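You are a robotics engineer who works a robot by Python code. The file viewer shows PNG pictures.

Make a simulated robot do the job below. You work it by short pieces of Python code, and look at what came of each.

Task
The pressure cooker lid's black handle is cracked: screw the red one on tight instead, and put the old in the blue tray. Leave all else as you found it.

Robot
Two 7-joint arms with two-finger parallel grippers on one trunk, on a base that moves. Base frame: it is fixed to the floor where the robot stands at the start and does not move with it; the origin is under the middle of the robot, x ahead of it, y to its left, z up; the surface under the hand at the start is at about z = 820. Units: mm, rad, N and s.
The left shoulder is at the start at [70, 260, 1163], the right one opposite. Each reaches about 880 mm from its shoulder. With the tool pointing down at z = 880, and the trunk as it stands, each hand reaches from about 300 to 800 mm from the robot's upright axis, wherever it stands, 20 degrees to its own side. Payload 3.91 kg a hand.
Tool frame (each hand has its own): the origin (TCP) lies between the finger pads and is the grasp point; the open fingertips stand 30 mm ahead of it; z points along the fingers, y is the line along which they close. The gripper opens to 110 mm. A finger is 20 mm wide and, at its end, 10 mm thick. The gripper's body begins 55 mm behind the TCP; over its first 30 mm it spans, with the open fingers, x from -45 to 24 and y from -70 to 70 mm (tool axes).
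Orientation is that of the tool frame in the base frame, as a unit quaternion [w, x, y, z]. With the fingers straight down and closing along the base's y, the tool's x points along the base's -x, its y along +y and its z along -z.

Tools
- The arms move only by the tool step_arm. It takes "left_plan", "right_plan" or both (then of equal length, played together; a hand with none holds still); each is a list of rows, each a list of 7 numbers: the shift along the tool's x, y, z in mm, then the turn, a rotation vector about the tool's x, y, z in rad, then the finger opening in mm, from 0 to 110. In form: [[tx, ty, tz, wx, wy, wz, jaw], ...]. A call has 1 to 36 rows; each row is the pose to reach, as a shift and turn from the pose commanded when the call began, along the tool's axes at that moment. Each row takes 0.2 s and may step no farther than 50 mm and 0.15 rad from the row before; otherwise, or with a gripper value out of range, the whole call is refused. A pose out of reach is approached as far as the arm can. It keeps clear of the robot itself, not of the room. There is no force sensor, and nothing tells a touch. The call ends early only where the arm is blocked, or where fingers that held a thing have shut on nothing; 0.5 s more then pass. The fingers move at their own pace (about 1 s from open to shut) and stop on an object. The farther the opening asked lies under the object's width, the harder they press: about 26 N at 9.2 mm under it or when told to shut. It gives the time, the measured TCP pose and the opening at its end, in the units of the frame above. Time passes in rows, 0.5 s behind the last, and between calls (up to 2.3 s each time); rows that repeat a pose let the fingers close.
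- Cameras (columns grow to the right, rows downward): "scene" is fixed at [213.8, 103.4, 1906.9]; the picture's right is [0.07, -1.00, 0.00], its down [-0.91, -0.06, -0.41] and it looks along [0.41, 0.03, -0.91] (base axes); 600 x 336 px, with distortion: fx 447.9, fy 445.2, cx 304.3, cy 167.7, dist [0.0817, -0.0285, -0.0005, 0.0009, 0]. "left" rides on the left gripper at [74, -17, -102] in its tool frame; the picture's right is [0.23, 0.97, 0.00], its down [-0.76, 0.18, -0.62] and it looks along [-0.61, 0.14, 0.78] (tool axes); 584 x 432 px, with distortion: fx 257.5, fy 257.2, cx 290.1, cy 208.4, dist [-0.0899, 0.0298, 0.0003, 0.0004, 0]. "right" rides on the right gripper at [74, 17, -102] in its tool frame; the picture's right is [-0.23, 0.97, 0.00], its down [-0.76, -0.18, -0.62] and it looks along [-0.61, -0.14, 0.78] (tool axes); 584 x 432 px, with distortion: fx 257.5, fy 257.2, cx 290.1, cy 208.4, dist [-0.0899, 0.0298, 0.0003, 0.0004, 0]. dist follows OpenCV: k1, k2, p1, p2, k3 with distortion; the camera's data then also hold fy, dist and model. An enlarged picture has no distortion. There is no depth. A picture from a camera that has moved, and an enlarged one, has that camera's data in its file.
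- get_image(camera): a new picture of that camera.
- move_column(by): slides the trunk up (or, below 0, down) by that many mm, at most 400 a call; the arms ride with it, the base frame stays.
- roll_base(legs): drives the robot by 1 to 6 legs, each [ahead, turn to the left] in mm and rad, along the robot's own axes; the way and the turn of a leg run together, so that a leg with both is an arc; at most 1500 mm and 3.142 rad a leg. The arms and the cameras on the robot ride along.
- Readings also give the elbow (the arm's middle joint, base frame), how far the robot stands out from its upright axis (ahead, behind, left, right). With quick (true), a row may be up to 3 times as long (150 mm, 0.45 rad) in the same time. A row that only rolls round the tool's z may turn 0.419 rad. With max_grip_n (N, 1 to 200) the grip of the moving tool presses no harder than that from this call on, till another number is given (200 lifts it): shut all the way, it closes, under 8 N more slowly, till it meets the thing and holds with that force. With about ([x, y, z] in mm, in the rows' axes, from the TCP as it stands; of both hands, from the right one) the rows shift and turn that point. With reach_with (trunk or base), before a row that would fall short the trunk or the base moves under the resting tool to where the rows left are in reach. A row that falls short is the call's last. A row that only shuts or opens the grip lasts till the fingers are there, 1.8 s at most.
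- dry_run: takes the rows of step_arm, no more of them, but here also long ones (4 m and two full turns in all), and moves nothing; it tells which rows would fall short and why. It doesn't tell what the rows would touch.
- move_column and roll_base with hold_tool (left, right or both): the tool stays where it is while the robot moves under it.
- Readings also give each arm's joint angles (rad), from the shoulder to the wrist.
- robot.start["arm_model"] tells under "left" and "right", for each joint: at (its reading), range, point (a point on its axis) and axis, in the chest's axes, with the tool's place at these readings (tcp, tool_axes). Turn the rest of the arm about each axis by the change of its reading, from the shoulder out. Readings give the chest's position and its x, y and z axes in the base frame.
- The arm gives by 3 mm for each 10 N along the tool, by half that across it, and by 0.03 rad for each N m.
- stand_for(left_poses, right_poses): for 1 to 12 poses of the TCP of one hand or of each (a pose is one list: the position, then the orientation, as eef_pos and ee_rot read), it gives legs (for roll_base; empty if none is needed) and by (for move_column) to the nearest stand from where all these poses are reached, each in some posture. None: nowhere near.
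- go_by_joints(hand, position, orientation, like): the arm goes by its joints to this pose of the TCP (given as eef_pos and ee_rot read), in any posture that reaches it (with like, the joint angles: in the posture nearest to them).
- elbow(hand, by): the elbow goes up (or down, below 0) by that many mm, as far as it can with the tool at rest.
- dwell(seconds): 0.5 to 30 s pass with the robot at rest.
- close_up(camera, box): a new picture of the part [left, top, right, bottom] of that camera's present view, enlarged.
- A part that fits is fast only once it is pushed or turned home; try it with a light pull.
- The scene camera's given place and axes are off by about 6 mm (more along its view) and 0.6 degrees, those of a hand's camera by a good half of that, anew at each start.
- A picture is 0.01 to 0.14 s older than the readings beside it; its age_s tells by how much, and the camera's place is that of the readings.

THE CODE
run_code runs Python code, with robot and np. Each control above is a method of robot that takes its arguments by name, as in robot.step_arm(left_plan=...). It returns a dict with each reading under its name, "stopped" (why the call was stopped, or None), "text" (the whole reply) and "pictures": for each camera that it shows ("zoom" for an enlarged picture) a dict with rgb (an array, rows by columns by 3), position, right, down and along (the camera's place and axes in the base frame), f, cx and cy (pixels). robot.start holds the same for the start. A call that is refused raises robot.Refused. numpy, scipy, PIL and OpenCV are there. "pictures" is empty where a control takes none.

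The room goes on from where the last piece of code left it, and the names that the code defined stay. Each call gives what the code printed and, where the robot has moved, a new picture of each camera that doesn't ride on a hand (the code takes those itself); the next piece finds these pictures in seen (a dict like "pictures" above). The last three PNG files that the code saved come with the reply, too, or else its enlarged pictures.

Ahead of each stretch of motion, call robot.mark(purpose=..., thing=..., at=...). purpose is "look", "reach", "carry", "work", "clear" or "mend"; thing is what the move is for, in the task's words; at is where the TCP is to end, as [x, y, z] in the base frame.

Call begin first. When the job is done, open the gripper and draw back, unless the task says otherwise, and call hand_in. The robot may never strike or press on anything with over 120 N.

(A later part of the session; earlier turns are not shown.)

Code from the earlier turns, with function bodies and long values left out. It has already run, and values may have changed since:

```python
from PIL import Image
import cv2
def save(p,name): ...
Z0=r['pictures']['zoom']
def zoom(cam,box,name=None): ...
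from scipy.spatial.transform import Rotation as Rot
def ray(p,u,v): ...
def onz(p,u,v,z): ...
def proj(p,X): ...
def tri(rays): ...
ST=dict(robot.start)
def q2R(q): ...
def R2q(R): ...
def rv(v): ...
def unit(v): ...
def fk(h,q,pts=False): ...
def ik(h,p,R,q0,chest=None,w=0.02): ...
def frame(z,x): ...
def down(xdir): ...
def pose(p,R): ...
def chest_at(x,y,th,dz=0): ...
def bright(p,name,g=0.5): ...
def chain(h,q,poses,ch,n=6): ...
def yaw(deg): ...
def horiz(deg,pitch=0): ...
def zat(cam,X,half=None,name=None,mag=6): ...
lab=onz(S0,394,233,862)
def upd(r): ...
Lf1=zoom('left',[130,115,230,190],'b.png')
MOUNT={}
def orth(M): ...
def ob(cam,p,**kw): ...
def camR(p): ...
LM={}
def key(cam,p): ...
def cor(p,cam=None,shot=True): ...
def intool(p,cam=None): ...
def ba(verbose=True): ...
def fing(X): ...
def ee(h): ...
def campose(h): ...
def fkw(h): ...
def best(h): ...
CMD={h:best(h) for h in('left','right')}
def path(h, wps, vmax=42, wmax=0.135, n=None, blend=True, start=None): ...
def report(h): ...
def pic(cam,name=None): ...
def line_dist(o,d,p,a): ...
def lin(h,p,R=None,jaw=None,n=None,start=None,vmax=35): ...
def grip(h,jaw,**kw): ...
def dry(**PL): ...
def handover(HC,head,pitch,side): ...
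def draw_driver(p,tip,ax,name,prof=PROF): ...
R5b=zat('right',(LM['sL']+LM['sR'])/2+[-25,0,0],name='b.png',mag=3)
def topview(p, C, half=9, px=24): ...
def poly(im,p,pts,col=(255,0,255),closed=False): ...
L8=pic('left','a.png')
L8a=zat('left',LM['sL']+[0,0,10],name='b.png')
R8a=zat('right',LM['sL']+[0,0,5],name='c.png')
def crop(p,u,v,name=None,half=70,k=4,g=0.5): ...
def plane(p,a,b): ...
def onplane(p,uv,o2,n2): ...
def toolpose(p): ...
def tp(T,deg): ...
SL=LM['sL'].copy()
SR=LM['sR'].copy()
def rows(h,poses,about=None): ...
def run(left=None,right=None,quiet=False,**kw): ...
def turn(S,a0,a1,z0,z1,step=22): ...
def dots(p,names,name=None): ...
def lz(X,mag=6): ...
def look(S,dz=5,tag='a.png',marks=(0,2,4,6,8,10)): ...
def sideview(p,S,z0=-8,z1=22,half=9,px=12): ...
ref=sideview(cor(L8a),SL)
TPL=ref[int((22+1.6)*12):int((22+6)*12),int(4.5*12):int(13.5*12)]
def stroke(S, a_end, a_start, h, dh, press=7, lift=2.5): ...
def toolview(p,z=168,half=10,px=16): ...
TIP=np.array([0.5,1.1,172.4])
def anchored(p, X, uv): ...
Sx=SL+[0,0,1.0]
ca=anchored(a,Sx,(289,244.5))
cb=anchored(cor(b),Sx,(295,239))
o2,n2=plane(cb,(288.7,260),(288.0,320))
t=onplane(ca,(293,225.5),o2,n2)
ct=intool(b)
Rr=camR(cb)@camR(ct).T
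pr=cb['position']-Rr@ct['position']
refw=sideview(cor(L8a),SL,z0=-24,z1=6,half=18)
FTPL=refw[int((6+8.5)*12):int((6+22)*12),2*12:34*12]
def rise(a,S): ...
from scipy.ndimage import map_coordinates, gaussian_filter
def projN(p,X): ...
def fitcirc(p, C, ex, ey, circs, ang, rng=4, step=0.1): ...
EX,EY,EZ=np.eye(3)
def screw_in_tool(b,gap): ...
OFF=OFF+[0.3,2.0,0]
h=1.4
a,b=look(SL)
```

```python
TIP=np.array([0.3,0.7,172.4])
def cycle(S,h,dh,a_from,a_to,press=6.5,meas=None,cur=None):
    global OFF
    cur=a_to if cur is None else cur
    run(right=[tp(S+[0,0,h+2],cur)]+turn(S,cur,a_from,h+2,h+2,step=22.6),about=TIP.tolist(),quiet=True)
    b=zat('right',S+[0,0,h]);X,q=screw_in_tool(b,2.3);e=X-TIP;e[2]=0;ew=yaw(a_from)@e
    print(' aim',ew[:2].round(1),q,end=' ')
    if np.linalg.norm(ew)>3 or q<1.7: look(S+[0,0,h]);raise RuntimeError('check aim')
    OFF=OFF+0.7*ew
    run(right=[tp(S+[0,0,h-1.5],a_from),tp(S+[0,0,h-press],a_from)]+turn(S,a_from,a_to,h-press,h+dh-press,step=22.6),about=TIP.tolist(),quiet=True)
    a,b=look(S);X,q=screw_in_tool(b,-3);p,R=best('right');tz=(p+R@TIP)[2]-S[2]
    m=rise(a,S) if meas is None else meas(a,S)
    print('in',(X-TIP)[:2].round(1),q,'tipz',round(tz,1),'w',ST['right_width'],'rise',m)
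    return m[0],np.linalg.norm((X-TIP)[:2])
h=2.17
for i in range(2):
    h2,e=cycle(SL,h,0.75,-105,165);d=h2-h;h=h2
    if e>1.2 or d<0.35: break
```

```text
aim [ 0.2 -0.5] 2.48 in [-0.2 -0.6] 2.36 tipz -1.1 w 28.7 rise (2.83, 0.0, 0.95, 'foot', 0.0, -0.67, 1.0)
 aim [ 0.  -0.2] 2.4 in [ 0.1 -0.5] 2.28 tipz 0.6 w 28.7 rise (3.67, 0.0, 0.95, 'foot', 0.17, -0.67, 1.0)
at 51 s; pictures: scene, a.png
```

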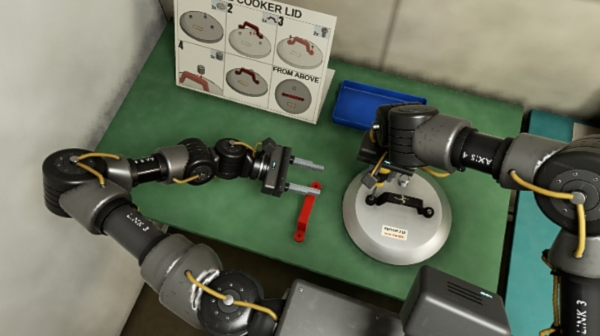

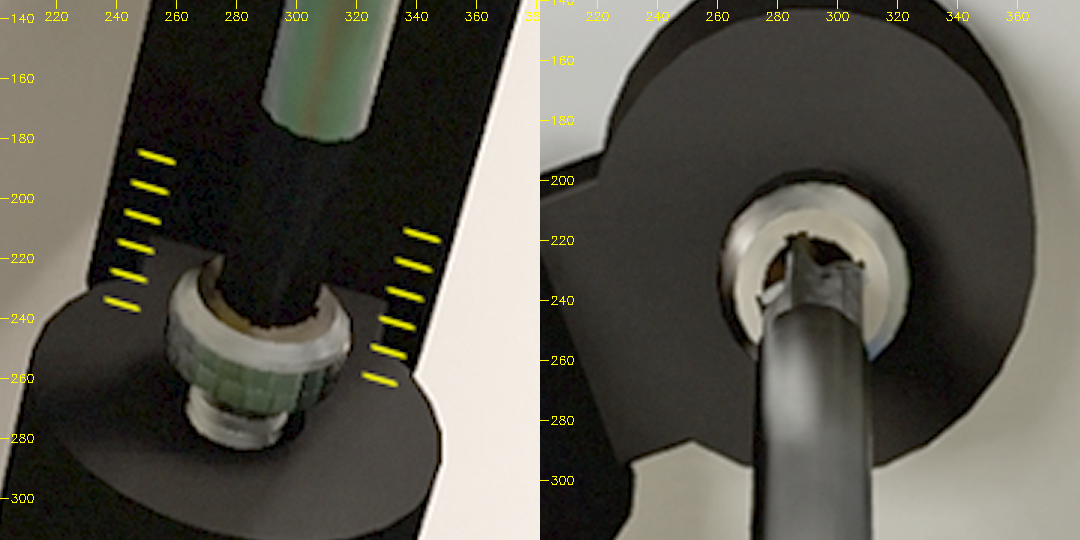

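```python
TIP=np.array([0.25,0.4,172.4])
for i in range(3):
    h2,e=cycle(SL,h,0.75,-105,165);d=h2-h;h=h2
    if e>1.2 or d<0.5: break
```

```text
aim [0.6 0. ] 2.41 in [-0.2 -0.5] 2.27 tipz 0.2 w 28.7 rise (4.42, -0.0, 0.91, 'foot', 0.08, -0.92, 1.0)
 aim [-0.3  0.2] 2.35 in [-0.2 -0.3] 2.25 tipz 0.6 w 29.1 rise (4.58, -0.08, 0.91, 'foot', -0.17, -0.5, 1.0)
at 64 s; pictures: scene, a.png
```

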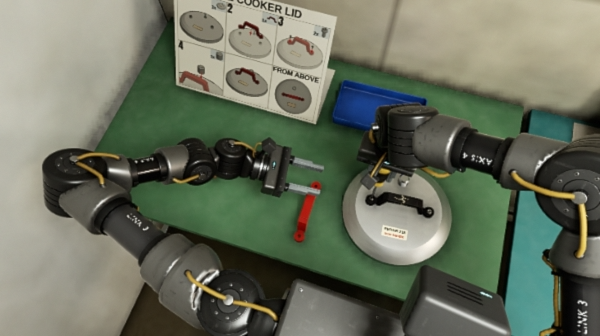

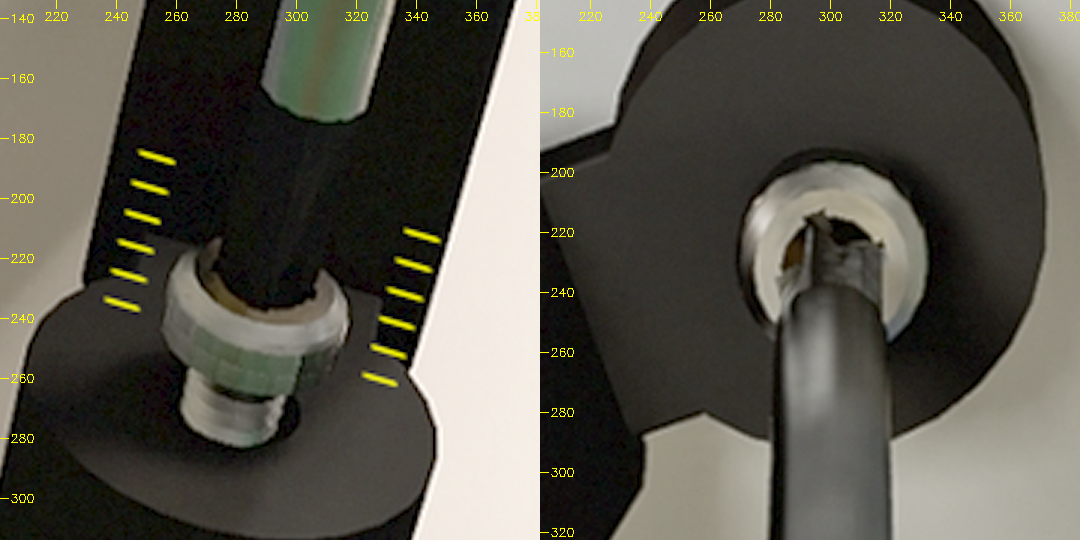

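```python
robot.mark(purpose='clear',thing='left screw of the black handle',at=tp(SL+[0,0,10],165)[0].tolist())
run(right=[tp(SL+[0,0,3],165),tp(SL+[0,0,10],165)],about=TIP.tolist())
a,b=look(SL,dz=9);print(rise(a,SL))
```

```text
right [ 594.5  -26.2 1068.3] err [-0.3  1.3 -0.7] [ 1.1 -4.4 -0.8] w 29.0 q [2.391, -0.271, -2.059, 1.611, -0.775, 0.749, -2.712]
(5.08, 0.0, 0.9, 'foot', 0.42, -0.67, 1.0)
at 65 s; pictures: scene, a.png
```

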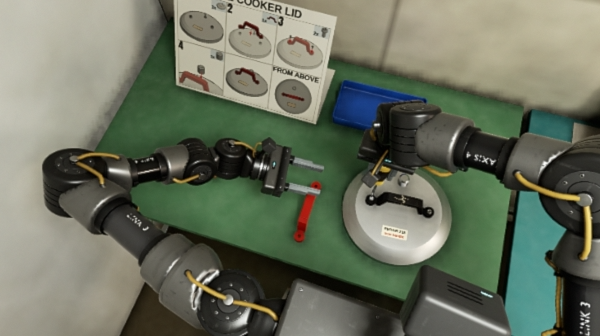

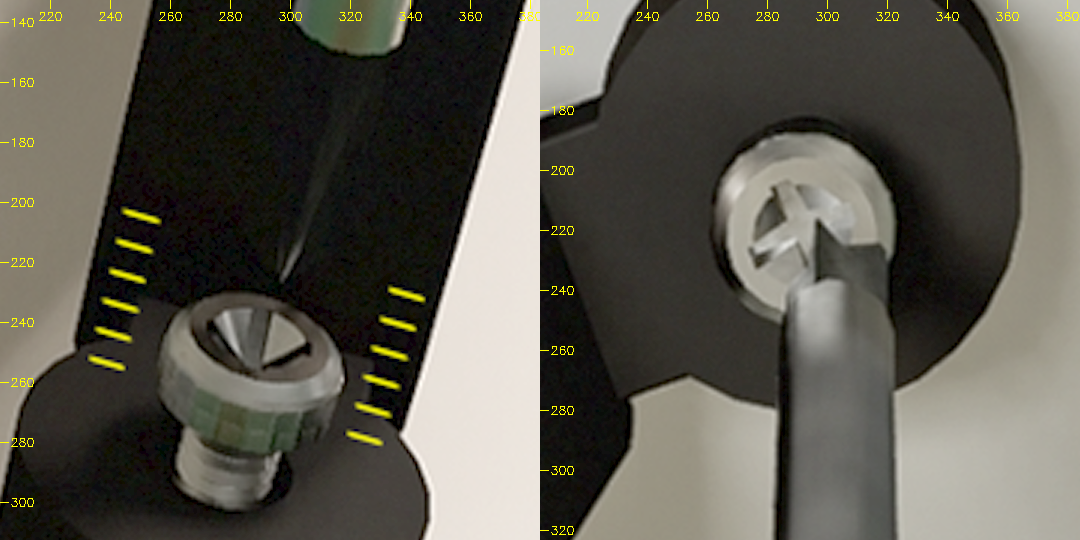

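```python
def tip_in_tool(b):
    c=intool(b);g=gaussian_filter(np.sqrt(b['rgb'].astype(float)),(0.7,0.7,0));side=unit(np.cross(EZ,c['position']))
    fw=np.cross(side,EZ);zz=np.arange(120,158,1.0);ds=np.arange(-5,5,0.05);sc=[]
    for d in ds:
        C=zz[:,None]*(EZ+side*d/172.4);t=0
        for sg in(-1,1):
            v=[]
            for rr in(2.72,3.22):
                x,y=projN(c,C+sg*rr*side);v.append(np.stack([map_coordinates(g[...,k],[y,x],order=1,mode='nearest') for k in range(3)],-1))
            t+=np.sqrt(np.linalg.norm(v[0]-v[1],axis=-1)).mean()
        sc.append(t)
    d=ds[np.argmax(sc)]
    fs=np.arange(20,4,-0.02);x,y=projN(c,np.array([67*(EZ+side*d/172.4)+f*fw for f in fs]));im=b['rgb'].astype(float)
    yl=map_coordinates((im[...,0]-im[...,2])/(im[...,0]+im[...,2]+25),[y,x],order=1,mode='constant')
    return d,fs[np.argmax(yl>0.33)],side,fw
print(tip_in_tool(R8a),tip_in_tool(b))
Image.fromarray(toolview(b,px=24)).save('a.png')
hovR=tp(SR+[0,0,2],-165)
PRt=path('right',[tp(SL+[0,-4,72],140),tp(SL+[-10,-70,72],60)])
def arc(S0,S1,a0,a1,top,n=17):
    out=[]
    for t in np.arange(1,n+1)/n:
        u=np.clip((t-0.15)/0.7,0,1);u=3*u*u-2*u**3;k=min(t,1-t)/0.32;k=np.sin(min(k,1)*np.pi/2)**1.3
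        X=S0+(S1-S0)*u;X[2]+=(top-X[2])*k;out.append(tp(X,a0+(a1-a0)*t))
    return out
PRt=arc(SL+[0,0,10],SR+[0,0,2],165,-165,955)
for p,R,j in PRt: print((p+R@TIP).round(0))
print('handle top',tri([ray(cor(R5b),316,255),ray(cor(Z0,'scene'),320,153),ray(cor(Lf1,'left'),563,197)]))
for cand in ([690,15,950],[680,0,945]):
  for hd_ in (-95,-100):
    Pl=lin('left',cand,horiz(hd_,14),n=17);print(cand,hd_,dry(left=Pl,right=PRt))
    cp=np.array(cand)+horiz(hd_,14)@MOUNT['left'][0];Rc=horiz(hd_,14)@MOUNT['left'][1];pp=dict(L8,position=cp,right=Rc[:,0],down=Rc[:,1],along=Rc[:,2]);print(cp,proj(pp,SR),np.degrees(np.arctan2(*(cp-SR)[1::-1])),'wrist',cand-190*horiz(hd_,14)[:,2])
```

```text
(np.float64(3.0499999999999723), np.float64(11.780000000000175), array([-0.233,  0.973,  0.   ]), array([ 0.973,  0.233, -0.   ])) (np.float64(0.09999999999998188), np.float64(11.700000000000177), array([-0.233,  0.973,  0.   ]), array([ 0.973,  0.233, -0.   ]))
[595. -27. 908.]
[595. -27. 923.]
[595. -28. 938.]
[594. -33. 949.]
[592. -42. 955.]
[590. -55. 956.]
[588. -71. 956.]
[585. -88. 956.]
[ 583. -105.  956.]
[ 580. -122.  956.]
[ 578. -137.  956.]
[ 576. -150.  955.]
[ 574. -160.  948.]
[ 573. -165.  936.]
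[ 573. -165.  919.]
[ 573. -165.  902.]
[ 573. -165.  889.]
handle top (array([584.015, -93.915, 929.126]), [0.7, 2.91, 2.26])
[690, 15, 950] -95 every row is in reach
[ 714.334   94.638 1046.575] [367.725 127.251] 61.50538947868157 wrist [706.068 198.655 995.965]
[690, 15, 950] -100 every row is in reach
[ 721.182   92.214 1046.575] [354.047 120.184] 60.122828127291776 wrist [722.013 196.555 995.965]
[680, 0, 945] -95 every row is in reach
[ 704.334   79.638 1041.575] [364.651 129.959] 61.84159650847382 wrist [696.068 183.655 990.965]
[680, 0, 945] -100 every row is in reach
[ 711.182   77.214 1041.575] [351.481 123.139] 60.36867363393625 wrist [712.013 181.555 990.965]
at 65 s; pictures: scene, a.png
```

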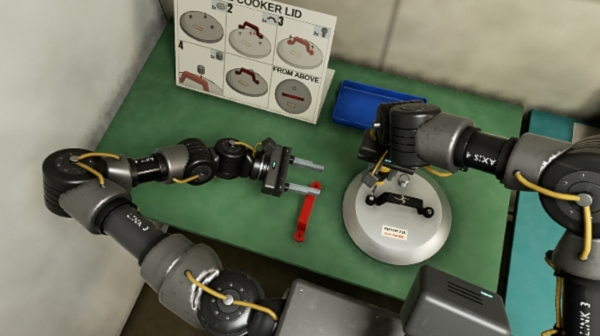

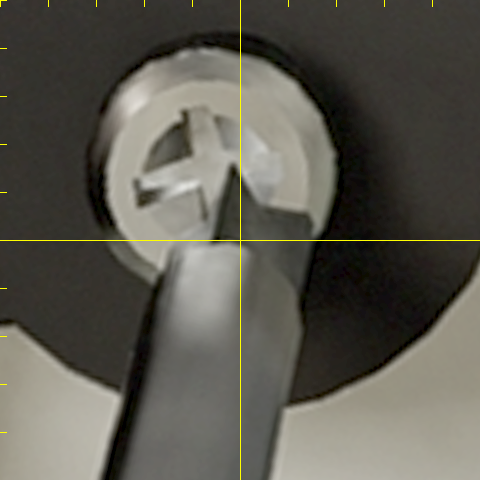

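```python
TIP=np.array([0.2,0.2,172.4])
PRt=arc(SL+[0,0,10],SR+[0,0,2.5],165,-110,950,n=15)
robot.mark(purpose='reach',thing='right screw of the black handle',at=PRt[-1][0].tolist())
try: run(right=PRt,about=TIP.tolist())
except robot.Refused as e: print('refused',e)
def lookR(S,tag='a.png'):
    b=zat('right',S);s=zat('scene',S)
    Image.fromarray(np.hstack([crop(b,*proj(cor(b),S),half=90,k=3,g=0.6),crop(s,*proj(cor(s),S),half=45,k=6,g=0.6)])).save(tag);return b
b=lookR(SR);print(screw_in_tool(b,2.8),tip_in_tool(b)[:2])
```

```text
refused row 1 steps farther than a row can; nothing moved
(array([ -3.8,  -3.8, 175.2]), 5.18) (np.float64(3.699999999999969), np.float64(20.0))
at 65 s; pictures: scene, a.png
```

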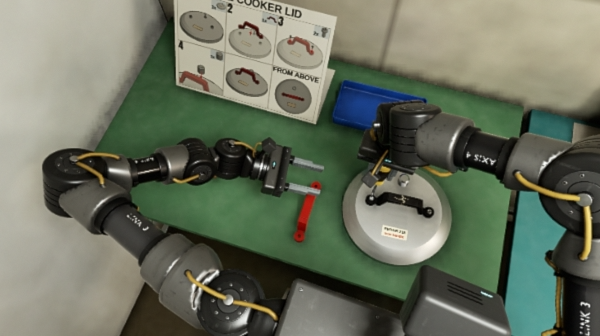

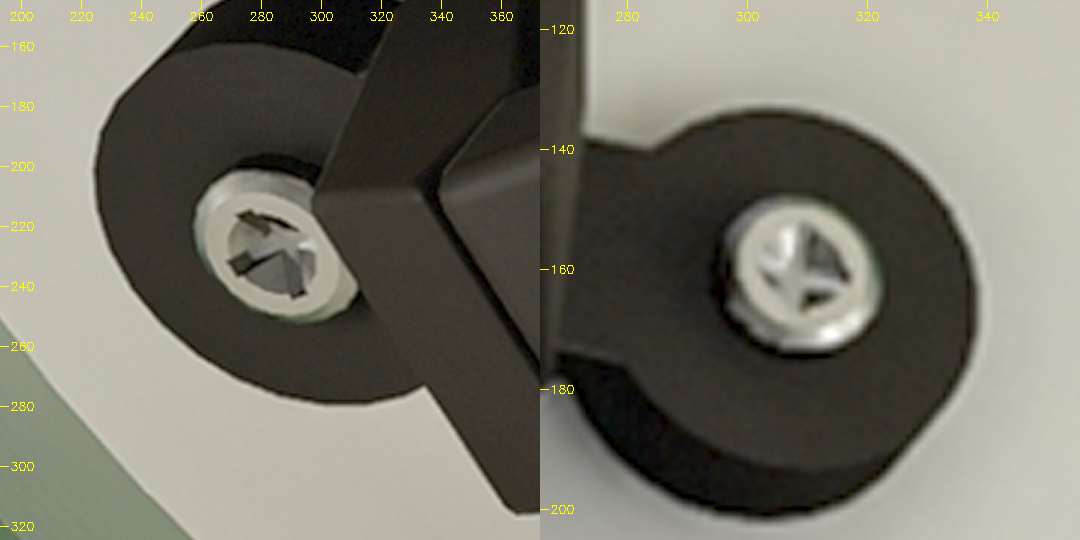

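```python
PRt=arc(SL+[0,0,10],SR+[0,0,3],165,-110,953,n=16)
run(right=PRt,about=TIP.tolist(),quick=True)
b=lookR(SR);print(screw_in_tool(b,3.2),tip_in_tool(b)[:2])
```

```text
right [ 573.2 -165.  1062.3] err [-0.4  0.3  0.4] [-4.4 -1.8  1.5] w 29.0 q [2.189, 0.126, -1.833, 1.885, -1.206, 0.525, 1.862]
(array([ -0.6,   0.5, 175.6]), 2.54) (np.float64(-0.15000000000001723), np.float64(11.740000000000176))
at 69 s; pictures: scene, a.png
```

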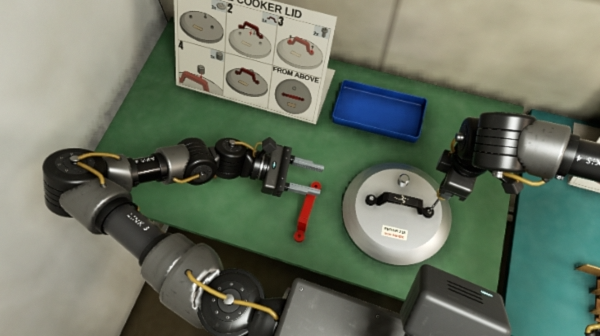

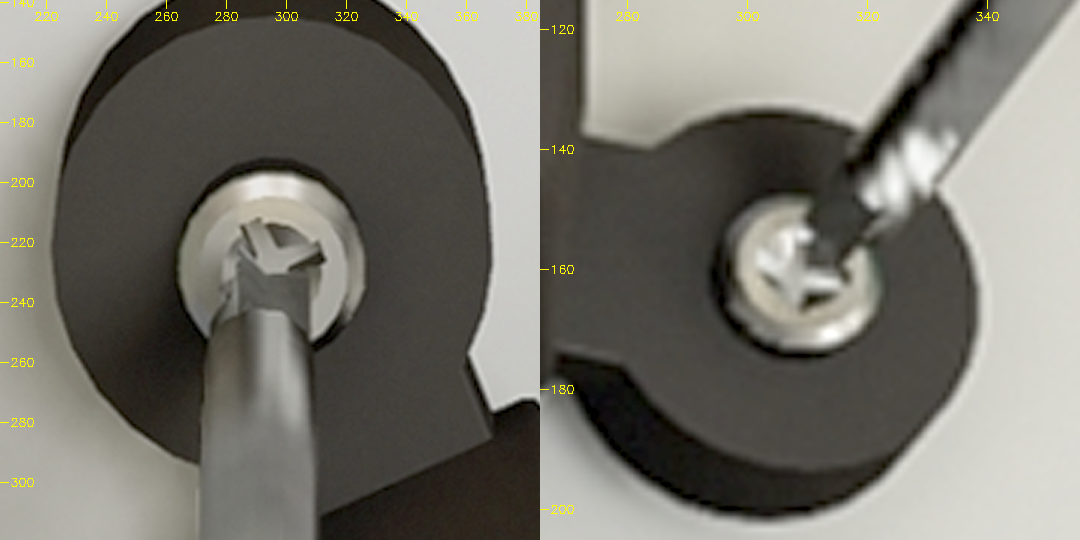

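```python
def rise_par(b,gap,h):
    c=intool(b);X,q=screw_in_tool(b,gap)
    F,q2=fitcirc(c,X+[0,0,4.2+h],EX,EY,[(13.0,np.zeros(3))],np.radians(np.arange(-120,150,5)),rng=1.5,step=0.05)
    d=c['position']-X;t=np.hypot(d[0],d[1])/-d[2];fw=unit([d[0],d[1],0])
    return round(float(h+((F-X)@fw)/t),2),q2
print('rise0',rise_par(b,3.2,0))
OFF=OFF+0.7*yaw(-110)@np.array([-0.8,0.3,0])
robot.mark(purpose='work',thing='right screw of the black handle',at=tp(SR+[0,0,-6],165)[0].tolist())
run(right=[tp(SR+[0,0,-1.5],-110),tp(SR+[0,0,-7.5],-110)]+turn(SR,-110,-60,-7.5,-7.5,step=13)+turn(SR,-60,165,-7.5,-6,step=22.6),about=TIP.tolist())
b=lookR(SR);print(screw_in_tool(b,-3),tip_in_tool(b)[:2],rise_par(b,-3,0.76))
S10=zat('scene',lab+[30,0,0]);dots(S10,['sL','sR','l1','l2','l3','l4','wt'],'c.png')
```

```text
rise0 (-0.13, 2.79)
right [ 573.9 -163.9 1055.9] err [0.4 1.2 2.9] [-8.9  7.6 -2.9] w 29.0 q [2.463, -0.019, -2.279, 1.923, -0.623, 0.634, -2.789]
(array([ -1.4,  -0.6, 169.4]), 2.81) (np.float64(-0.20000000000001705), np.float64(11.12000000000019)) (0.25, 2.94)
at 73 s; pictures: scene, a.png, c.png
```

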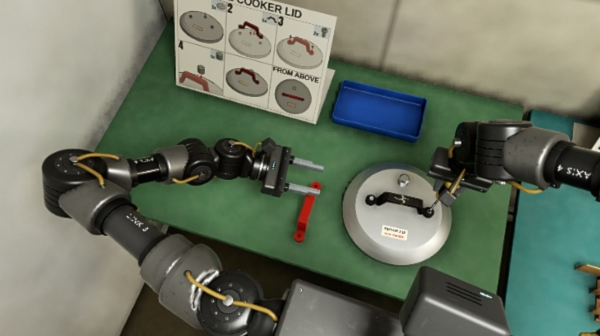

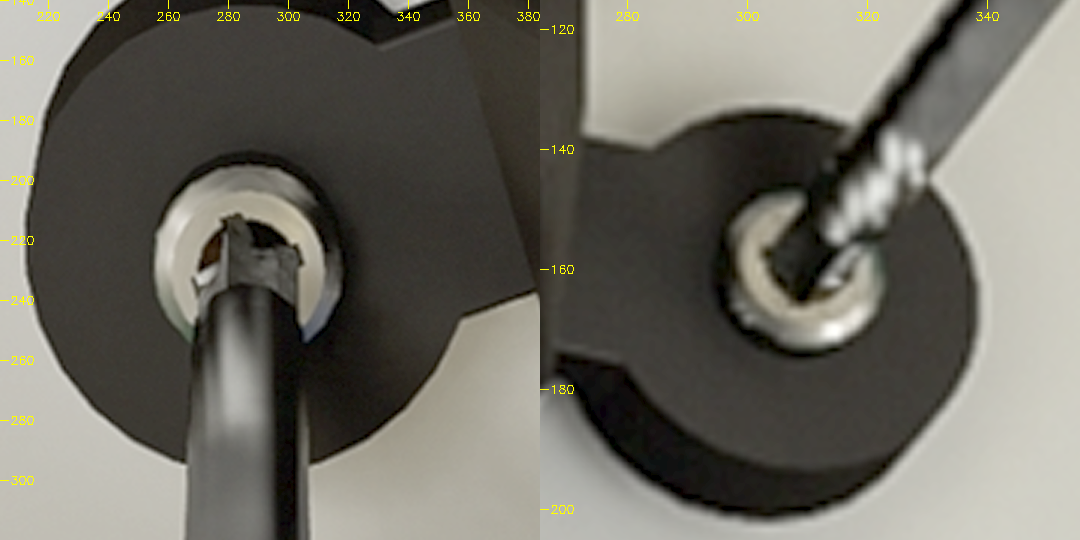

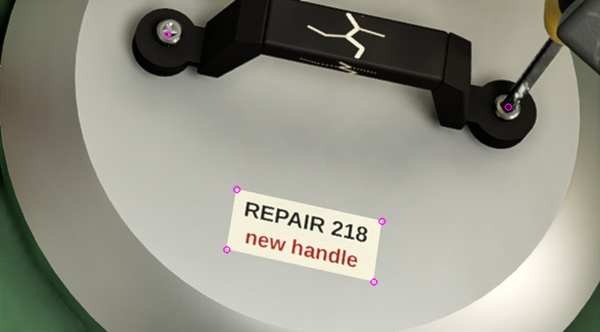

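```python
def update_tip(b):
    global TIP
    d,f,side,fw=tip_in_tool(b);T=side*d+fw*(0.25+(f-11.74)*2.57)+EZ*172.4
    if np.linalg.norm(T-TIP)>2.5: raise RuntimeError(f'tip moved {T}')
    TIP=T
update_tip(b);print(TIP)
def cycle(S,h,dh,a_from,a_to,press=6.5,cur=None,side=False,step=22.6):
    global OFF
    cur=a_to if cur is None else cur
    run(right=[tp(S+[0,0,h+2],cur)]+turn(S,cur,a_from,h+2,h+2,step=22.6),about=TIP.tolist(),quiet=True)
    b=lookR(S+[0,0,h],'b.png');update_tip(b);X,q=screw_in_tool(b,2.3);e=X-TIP;e[2]=0;ew=yaw(a_from)@e
    print(' aim',ew[:2].round(1),q,'rise',rise_par(b,2.3,h)[0],end=' | ')
    if np.linalg.norm(ew)>3 or q<1.6: raise RuntimeError('check aim')
    OFF=OFF+0.7*ew
    run(right=[tp(S+[0,0,h-1.5],a_from),tp(S+[0,0,h-press],a_from)]+turn(S,a_from,a_to,h-press,h+dh-press,step=step),about=TIP.tolist(),quiet=True)
    b=lookR(S+[0,0,h+dh],'c.png');update_tip(b);X,q=screw_in_tool(b,-3);p,R=best('right');tz=(p+R@TIP)[2]-S[2]
    print('in',(X-TIP)[:2].round(1),q,'tipz',round(tz,1),'TIP',TIP[:2].round(1),'rise',rise_par(b,-3,h+dh)[0],'twist',round(Rot.from_matrix(R@CMD['right'][1].T).as_rotvec()[2]*1000,1))
    return np.linalg.norm((X-TIP)[:2])
h=0.76
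for i in range(3):
    e=cycle(SR,h,0.75,-105,165);h+=0.75
    if e>1.2: break
```

```text
[ -1.26   -0.507 172.4  ]
 aim [-0.4 -1.1] 2.44 rise 0.58 | in [-0.3 -0.1] 2.42 tipz -2.7 TIP [-2.3 -1. ] rise 1.59 twist 0.6
 aim [0.4 0.6] 2.44 rise 1.0 | in [-0.3 -0.1] 2.38 tipz -1.6 TIP [-3.5 -0.9] rise 1.77 twist -3.0
 aim [-0.2 -0.5] 2.47 rise 2.13 | in [-0.4 -0.1] 2.39 tipz -0.6 TIP [-4.1 -1.1] rise 2.85 twist -3.2
at 92 s; pictures: scene, b.png, c.png
```

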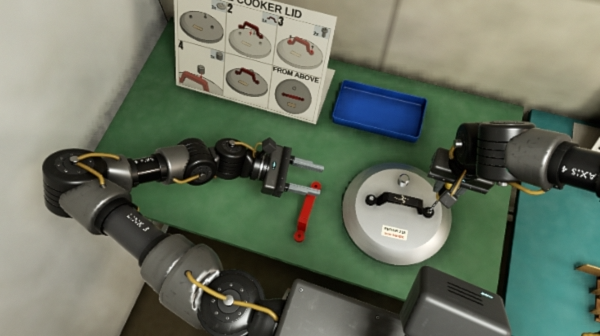

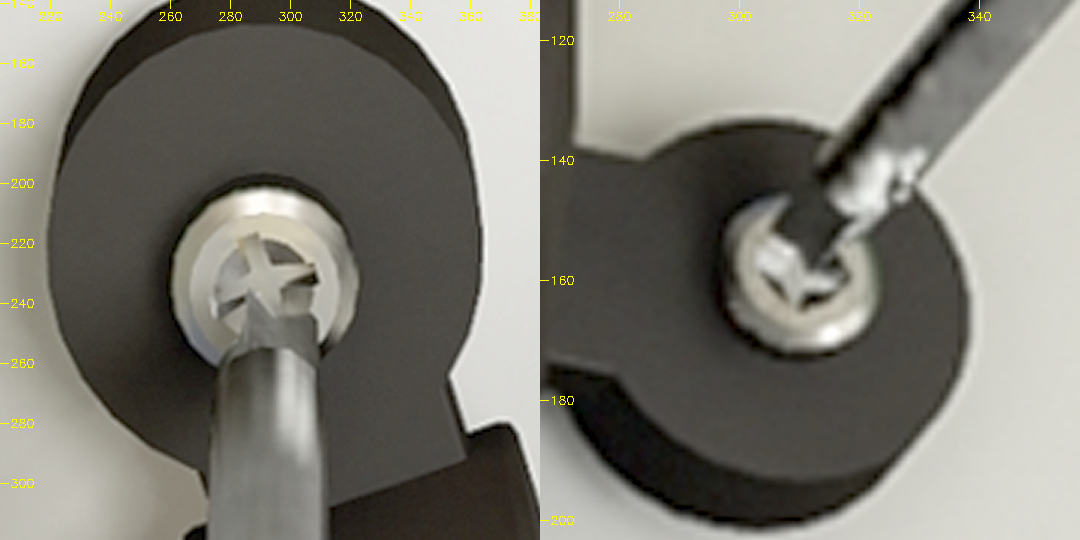

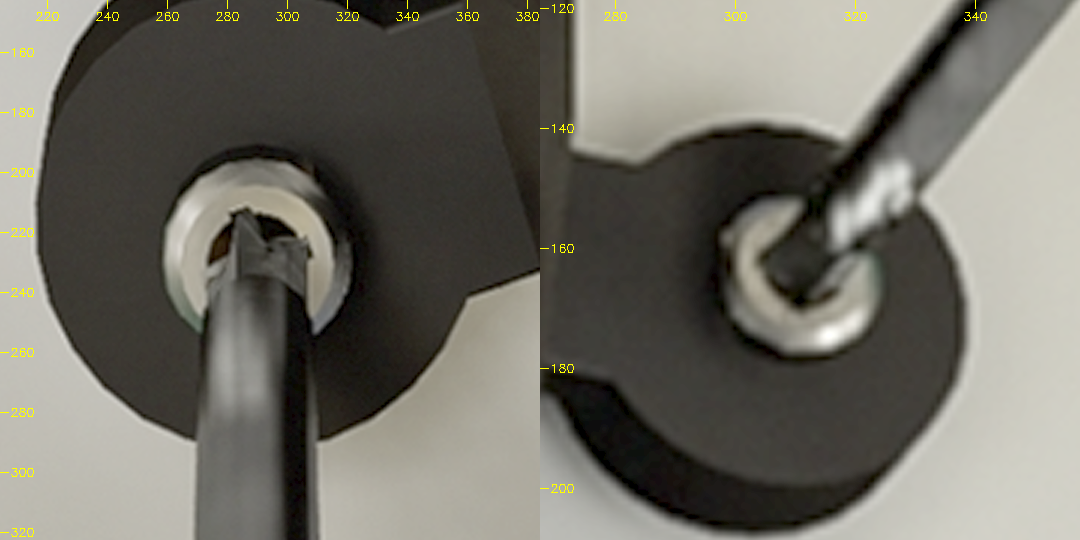

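```python
def tp(T,deg,tip=None): R=yaw(deg);return (np.array(T,float)+OFF-R@(TIP if tip is None else tip),R,0.)
def turn(S,a0,a1,z0,z1,step=22.6,fix=0):
    n=int(np.ceil(abs(a1-a0)/step));d=np.array([np.clip(-TIP[0],-3,3)*fix,0,0])
    return [tp(S+[0,0,z0+(z1-z0)*t],a0+(a1-a0)*t,TIP+d*min(1,t*1.5)) for t in np.arange(1,n+1)/n]
def cycle(S,h,dh,a_from,a_to,press=6.5,cur=None,step=22.6):
    global OFF
    cur=a_to if cur is None else cur
    run(right=[tp(S+[0,0,h+2],cur)]+turn(S,cur,a_from,h+2,h+2),about=TIP.tolist(),quiet=True)
    b=lookR(S+[0,0,h],'b.png');update_tip(b);X,q=screw_in_tool(b,2.3);e=X-TIP;e[2]=0;ew=yaw(a_from)@e
    print(' aim',ew[:2].round(1),q,'rise',rise_par(b,2.3,h)[0],end=' | ')
    if np.linalg.norm(ew)>3 or q<1.6: raise RuntimeError('check aim')
    OFF=OFF+0.7*ew
    P=[tp(S+[0,0,h-1.5],a_from),tp(S+[0,0,h-press],a_from)]+turn(S,a_from,a_to,h-press,h+dh-press,step=step,fix=1)
    try: run(right=P,about=TIP.tolist(),quiet=True)
    except robot.Refused: print('(q)',end='');run(right=P,about=TIP.tolist(),quiet=True,quick=True)
    b=lookR(S+[0,0,h+dh],'c.png');update_tip(b);X,q=screw_in_tool(b,-3);p,R=best('right');tz=(p+R@TIP)[2]-S[2]
    print('in',(X-TIP)[:2].round(1),q,'tipz',round(tz,1),'TIP',TIP[:2].round(1),'rise',rise_par(b,-3,h+dh)[0],'twist',round(Rot.from_matrix(R@CMD['right'][1].T).as_rotvec()[2]*1000,1))
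    return np.linalg.norm((X-TIP)[:2])
for i in range(2):
    e=cycle(SR,h,0.75,-105,165,press=6);h+=0.75
    if e>1.2: break
```

```text
aim [ 0.  -0.7] 2.48 rise 2.88 | in [-0.3 -0.1] 2.35 tipz -0.4 TIP [-3.8 -1.2] rise 3.31 twist 5.6
 aim [0.3 0.8] 2.43 rise 3.64 | in [-0.2 -0.1] 2.29 tipz 1.3 TIP [-3.2 -1.3] rise 4.22 twist 2.6
at 105 s; pictures: scene, b.png, c.png
```

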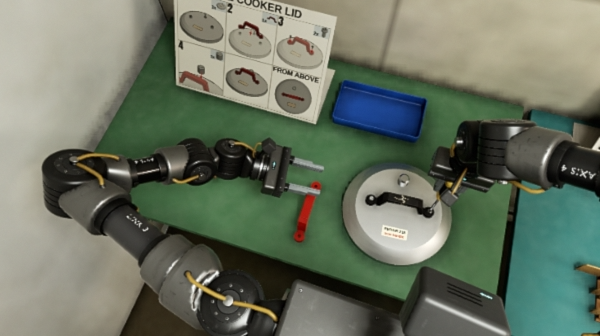

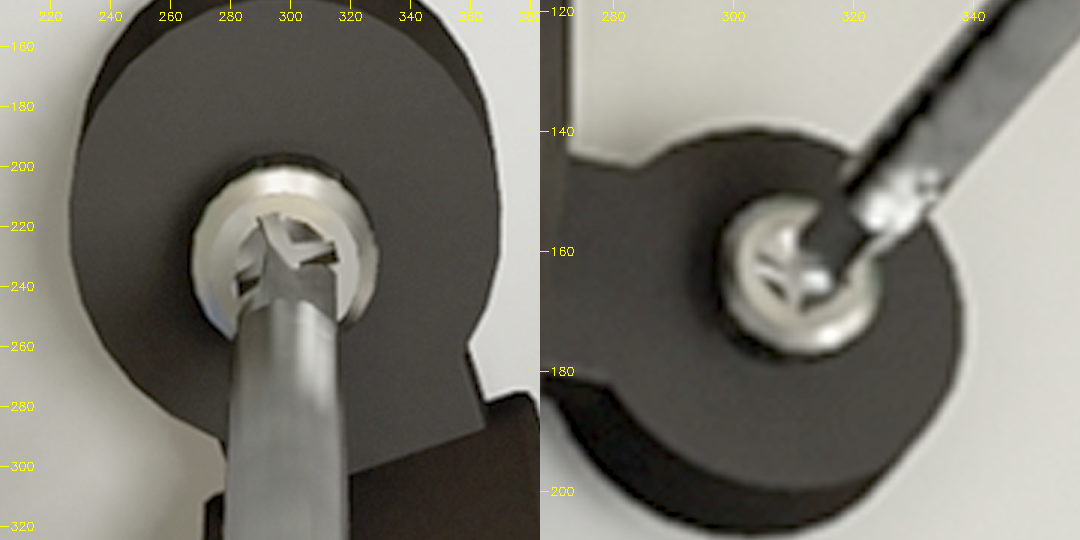

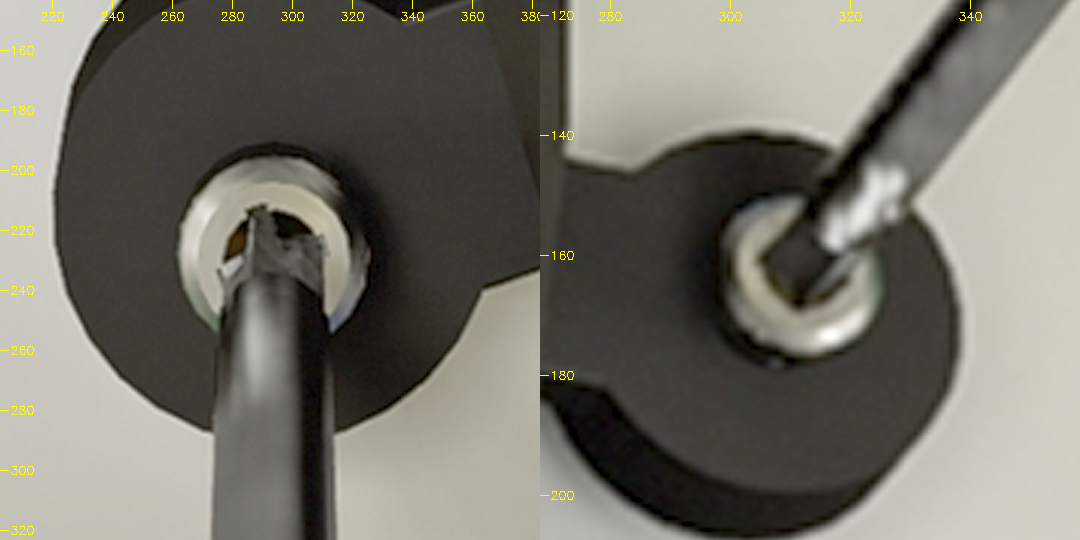

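```python
e=cycle(SR,h,0.5,-105,174,press=5.5,cur=165);h+=0.5
a=lz(SL+[0,0,0]);save(a,'a.png');print(rise(a,SL))
```

```text
aim [-0.  -0.1] 2.37 rise 4.38 | in [0. 0.] 2.35 tipz 1.0 TIP [-2.7 -1.5] rise 5.34 twist 3.3
(5.25, -0.0, 0.93, 'foot', 0.08, -1.33, 1.0)
at 111 s; pictures: scene, b.png, c.png, a.png
```

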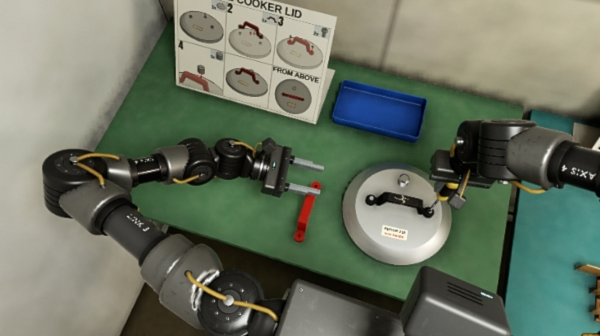

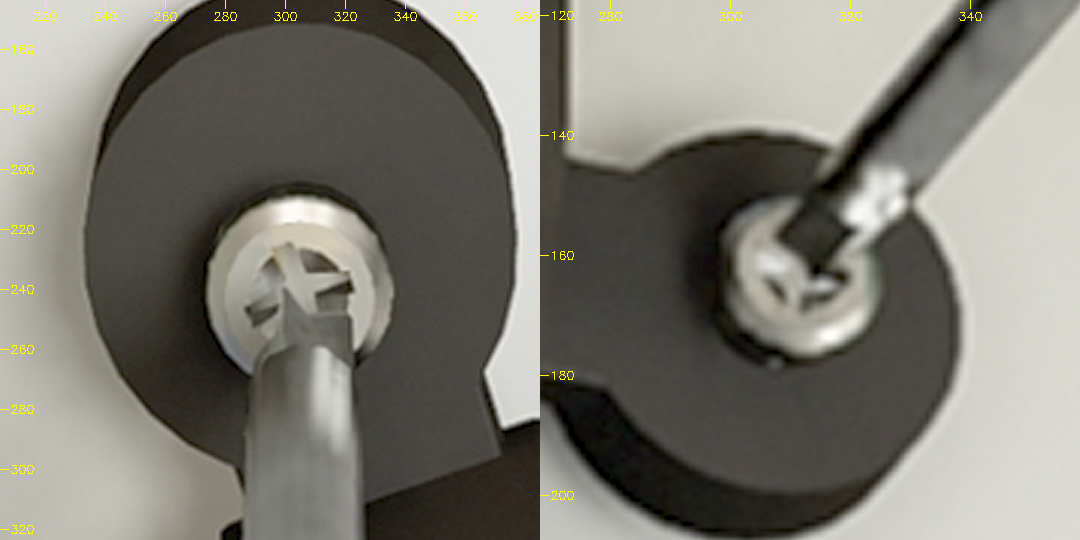

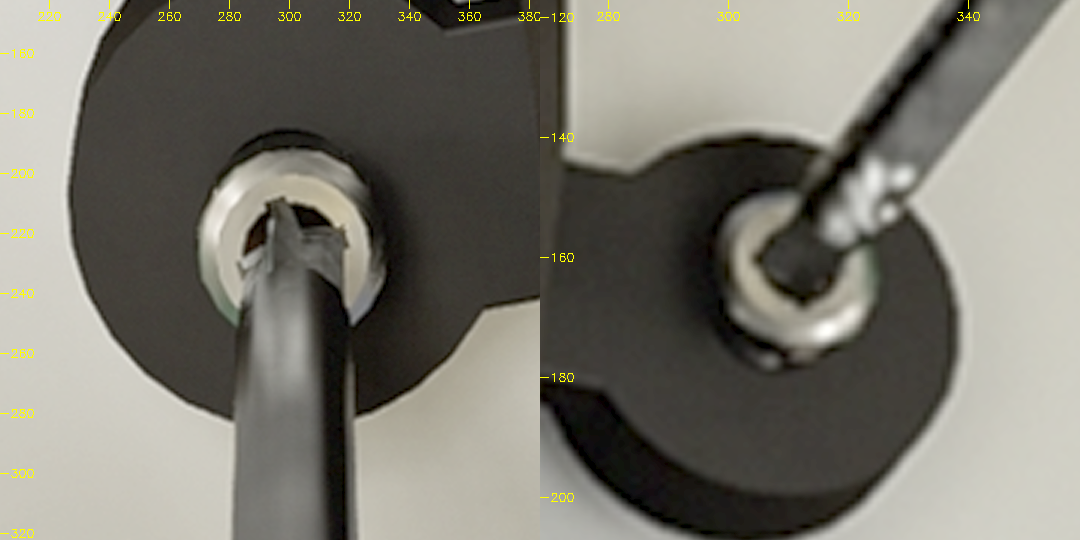

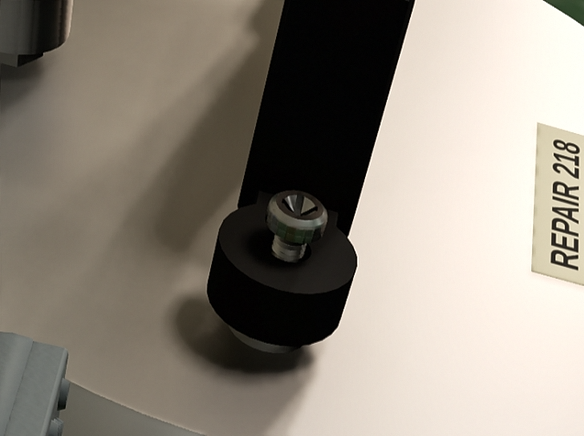

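```python
h=5.25
e=cycle(SR,h,0.4,-96,174,press=5.5,cur=174)
```

```text
aim [0.5 0.3] 2.31 rise 4.75 | in [ 0.3 -0.2] 2.27 tipz 1.0 TIP [-1.7 -1.6] rise 5.39 twist 1.2
at 118 s; pictures: scene, b.png, c.png
```

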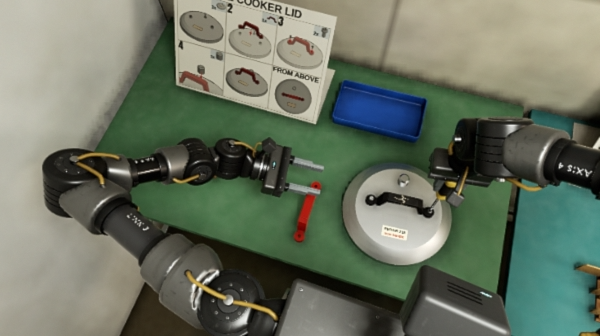

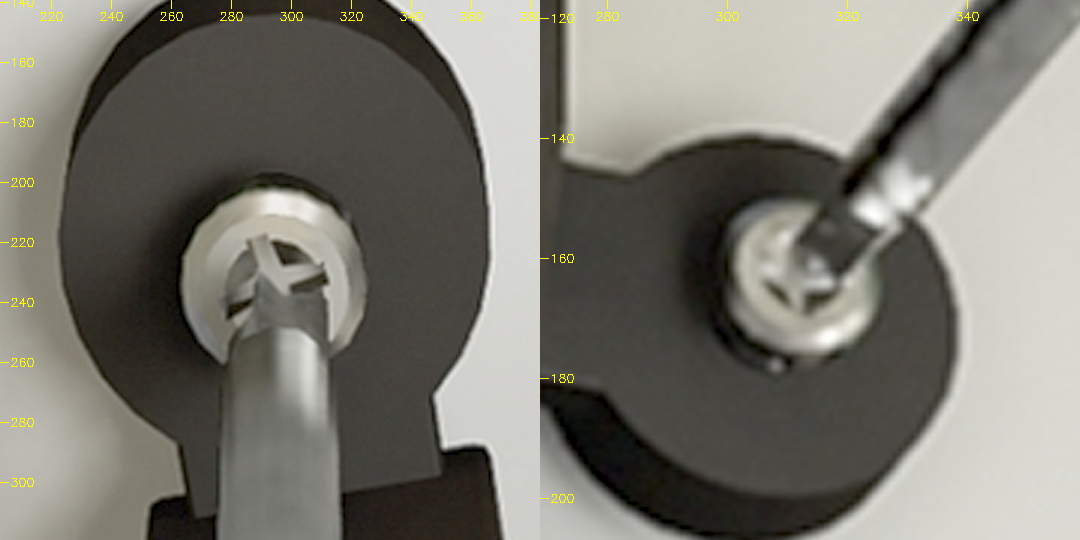

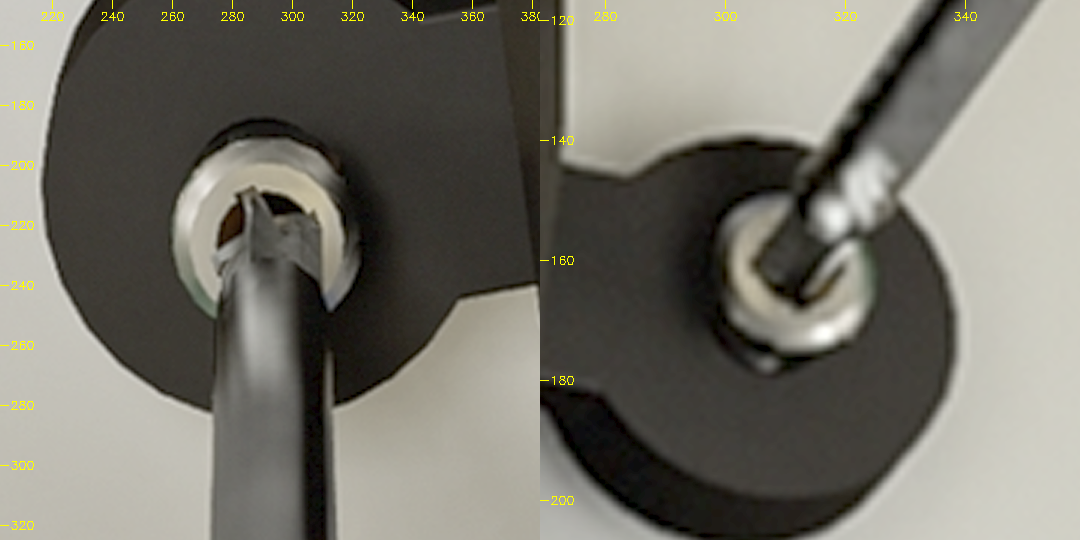

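```python
HD=np.degrees(np.arctan2(*(SR-SL)[1::-1]));print(HD,np.linalg.norm(SR-SL))
WAIT=np.array([575,-365,1085.])
PRt=[tp(SR+[0,0,8],174)];PRt+=path('right',[tp(SR+[0,0,26],174),(WAIT,yaw(174),0)],start=PRt[0][:2],n=8)
GL=SL+[0,0,29.5]
PLf=[(p,R,28.) for p,R,j in path('left',[([605,50,985],horiz(-97,50),28),(GL+[0,0,30],yaw(HD),28)],n=13)]
for p,R,j in PLf: print((p+R[:,2]*30).round(0),'cam',(p+R@MOUNT['left'][0]).round(0))
print(dry(left=PLf+lin('left',GL,start=PLf[-1])+lin('left',SR+[0,0,29.5],start=PLf[-1]),right=PRt))
```

```text
-98.74827213986589 140.11886055981643
[609.  90. 944.] cam [ 635.  193. 1054.]
[608.  78. 947.] cam [ 633.  167. 1068.]
[606.  66. 950.] cam [ 631.  143. 1080.]
[605.  55. 954.] cam [ 629.  116. 1092.]
[604.  44. 957.] cam [ 626.   90. 1101.]
[603.  33. 960.] cam [ 624.   62. 1108.]
[602.  23. 955.] cam [ 620.   36. 1106.]
[600.  14. 947.] cam [ 617.    9. 1099.]
[599.   5. 940.] cam [ 613.  -16. 1090.]
[597.  -5. 932.] cam [ 609.  -42. 1080.]
[596. -14. 925.] cam [ 606.  -66. 1068.]
[595. -23. 919.] cam [ 602.  -91. 1055.]
[594. -27. 916.] cam [ 600. -103. 1048.]
left hand would fall short: row 21 (row 21: the arm would meet the other arm; short by 19.0 mm and 0.0 rad; the last pose is in reach with the trunk moved by 200.0 mm)
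right hand would fall short: row 5, 6, 7, 8, 9, 10, 11, 12, 13, 14, 15, 16, 17, 18, 19, 20, 21 (row 5: joint 3, 7 at its end (1 is at the shoulder); short by 28.0 mm and 0.0 rad; another posture of the arm reaches the last pose)
at 118 s; pictures: scene
```

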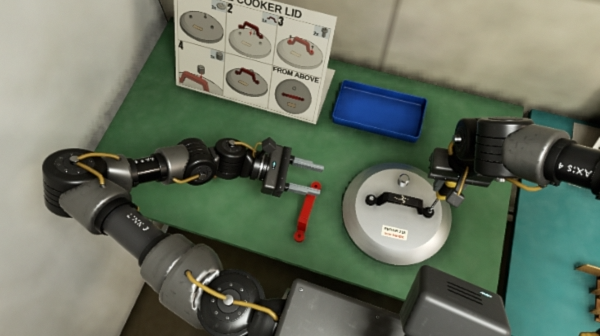

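```python
WAIT=np.array([580,-370,1085.])
PRt=[tp(SR+[0,0,8],174)];PRt+=path('right',[tp(SR+[0,0,26],172),(WAIT,yaw(125),0)],start=PRt[0][:2],n=9)
t=dry(left=PLf+lin('left',GL,start=PLf[-1])+lin('left',SR+[0,0,29.5],start=PLf[-1]),right=PRt);print(t)
if t.startswith('every'):
    robot.mark(purpose='reach',thing='left screw of the black handle',at=GL.tolist())
    run(left=PLf,right=PRt)
    L11=pic('left','a.png');L11a=zat('left',SL+[0,0,5],name='b.png');L11b=zat('left',SL+[0,0,15],name='c.png',mag=2.5)
```

```text
every row is in reach
left [594.2 -27.2 946.5] err [-0.2 -0.   0.9] [-2.1  1.8  0.7] w 28.5 q [2.044, 0.194, -2.04, 2.086, -1.026, 0.232, -1.187]
right [ 579.1 -367.5 1084.3] err [-0.9  2.5 -0.7] [-2.5 -1.2  0.8] w 28.7 q [2.4, 0.45, -2.272, 1.873, -1.089, 0.613, -2.704]
at 121 s; pictures: scene, a.png, b.png, c.png
```

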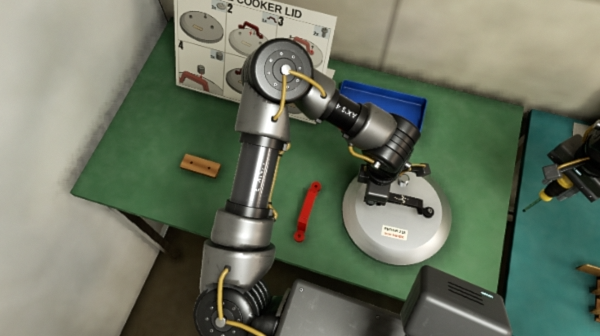

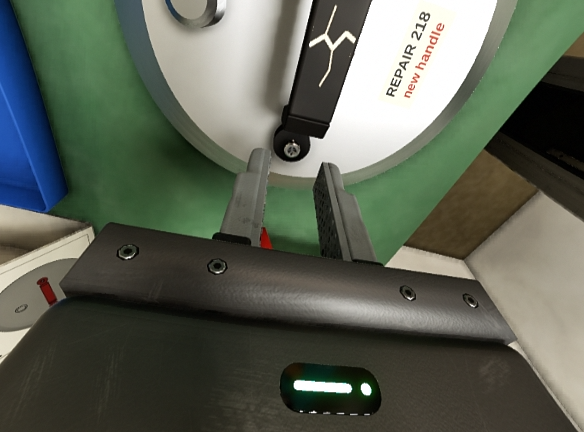

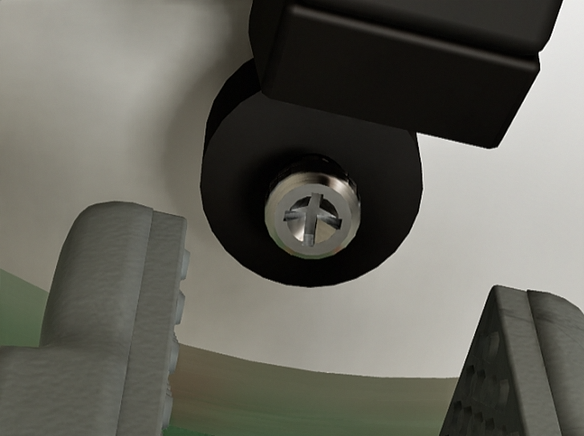

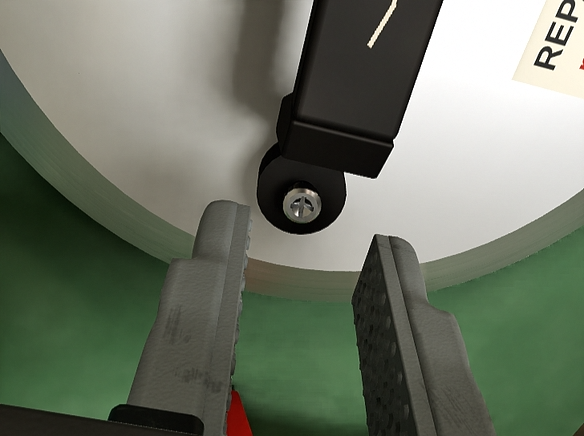

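```python
def tz(p,u,v,z): o,d=ray(intool(p),u,v);return o+d*(z-o[2])/d[2]
print('corners',tz(L11a,186,217,30),tz(L11a,494,285,30))
pl,Rl=best('left');zs=pl[2]-891.2
print('screw',tz(L11a,313,219,zs),'foot',tz(L11a,311,182,zs+9.3))
ALL=np.radians(np.arange(0,360,6))
X,q=fitcirc(intool(L11a),tz(L11a,313,219,zs),EX,EY,[(4.4,np.zeros(3)),(5.35,EZ*1.0)],ALL);print(X,q)
for r_ in (12.6,12.8,13,13.2,13.4): print(r_,fitcirc(intool(L11a),X+EZ*9.3,EX,EY,[(r_,np.zeros(3))],np.radians(np.arange(70,330,5)),rng=2))
```

```text
corners [  9.466 -14.929  30.   ] [ 9.348 15.158 30.   ]
screw [ 0.215 -0.305 55.309] foot [ 0.34  -0.499 64.609]
[ 0.115 -0.405 55.309] 2.33
12.6 (array([-0.585, -0.405, 64.609]), 3.53)
12.8 (array([-0.385, -0.405, 64.609]), 4.69)
13 (array([-0.185, -0.405, 64.609]), 4.65)
13.2 (array([ 0.115, -0.505, 64.609]), 3.79)
13.4 (array([ 0.315, -0.605, 64.609]), 3.18)
at 121 s; pictures: none, as the robot has not moved
```

```python
RY=yaw(HD);GL=np.array([SL[0],SL[1],915.0])+RY@np.array([0,-0.4,0])
run(left=lin('left',GL,RY,22,n=3));run(left=[(GL,RY,0.)],max_grip_n=14)
def lview(name='a.png',z=32,mag=6):
    p=dict(L11);u,v=proj(intool(p,'left'),np.array([0,0,z]));w=292/mag;h=216/mag;b=zoom('left',[u-w,v-h,u+w,v+h],name);b['cam']='left';return b
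L12=lview();print(ST['right_width'])
```

```text
left [595.4 -27.3 914.7] err [ 0.7 -0.1 -0.3] [-0.6  3.9 -1.1] w 21.6 q [1.972, 0.182, -2.072, 2.07, -1.016, 0.159, -1.203]
left [595.4 -27.1 915.2] err [0.6 0.2 0.2] [-1.1  1.7 -1.3] w 9.9 q [1.974, 0.183, -2.072, 2.072, -1.018, 0.157, -1.203]
28.7
at 124 s; pictures: scene, a.png
```

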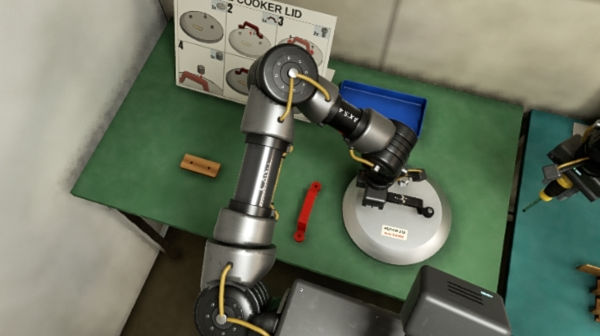

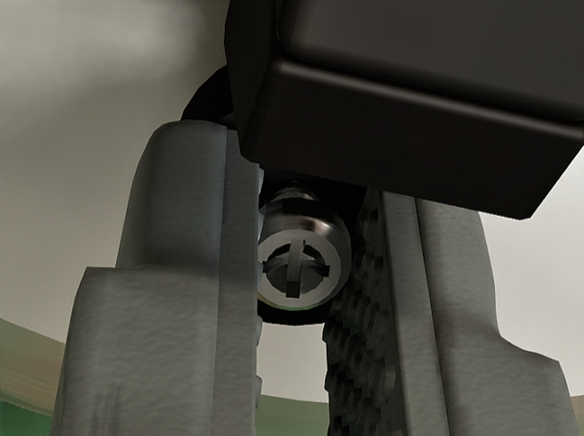

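```python
robot.mark(purpose='carry',thing='left screw',at=(LM['hL']+[0,0,32]).tolist())
run(left=[(GL+[0,0,z],RY,0.) for z in (2,5)])
L13=lview('a.png');X,q=fitcirc(intool(L13),np.array([0,0,24.]),EX,EY,[(4.4,np.zeros(3)),(5.35,EZ*1.0)],ALL);print(X,q)
X0,q=fitcirc(intool(L12),np.array([0,0,24.]),EX,EY,[(4.4,np.zeros(3)),(5.35,EZ*1.0)],ALL);print(X0,q)
S10=zat('scene',lab+[30,0,0]);dots(S10,['sL','sR','l1','l2','l3','l4','wt'],'c.png')
```

```text
left [595.7 -25.8 920.3] err [0.9 1.4 0.3] [-0.   1.4 -0.5] w 9.9 q [1.984, 0.187, -2.066, 2.075, -1.021, 0.168, -1.201]
[-0.4  0.1 24. ] 1.73
[-0.4  0.2 24. ] 1.86
at 124 s; pictures: scene, a.png, c.png
```

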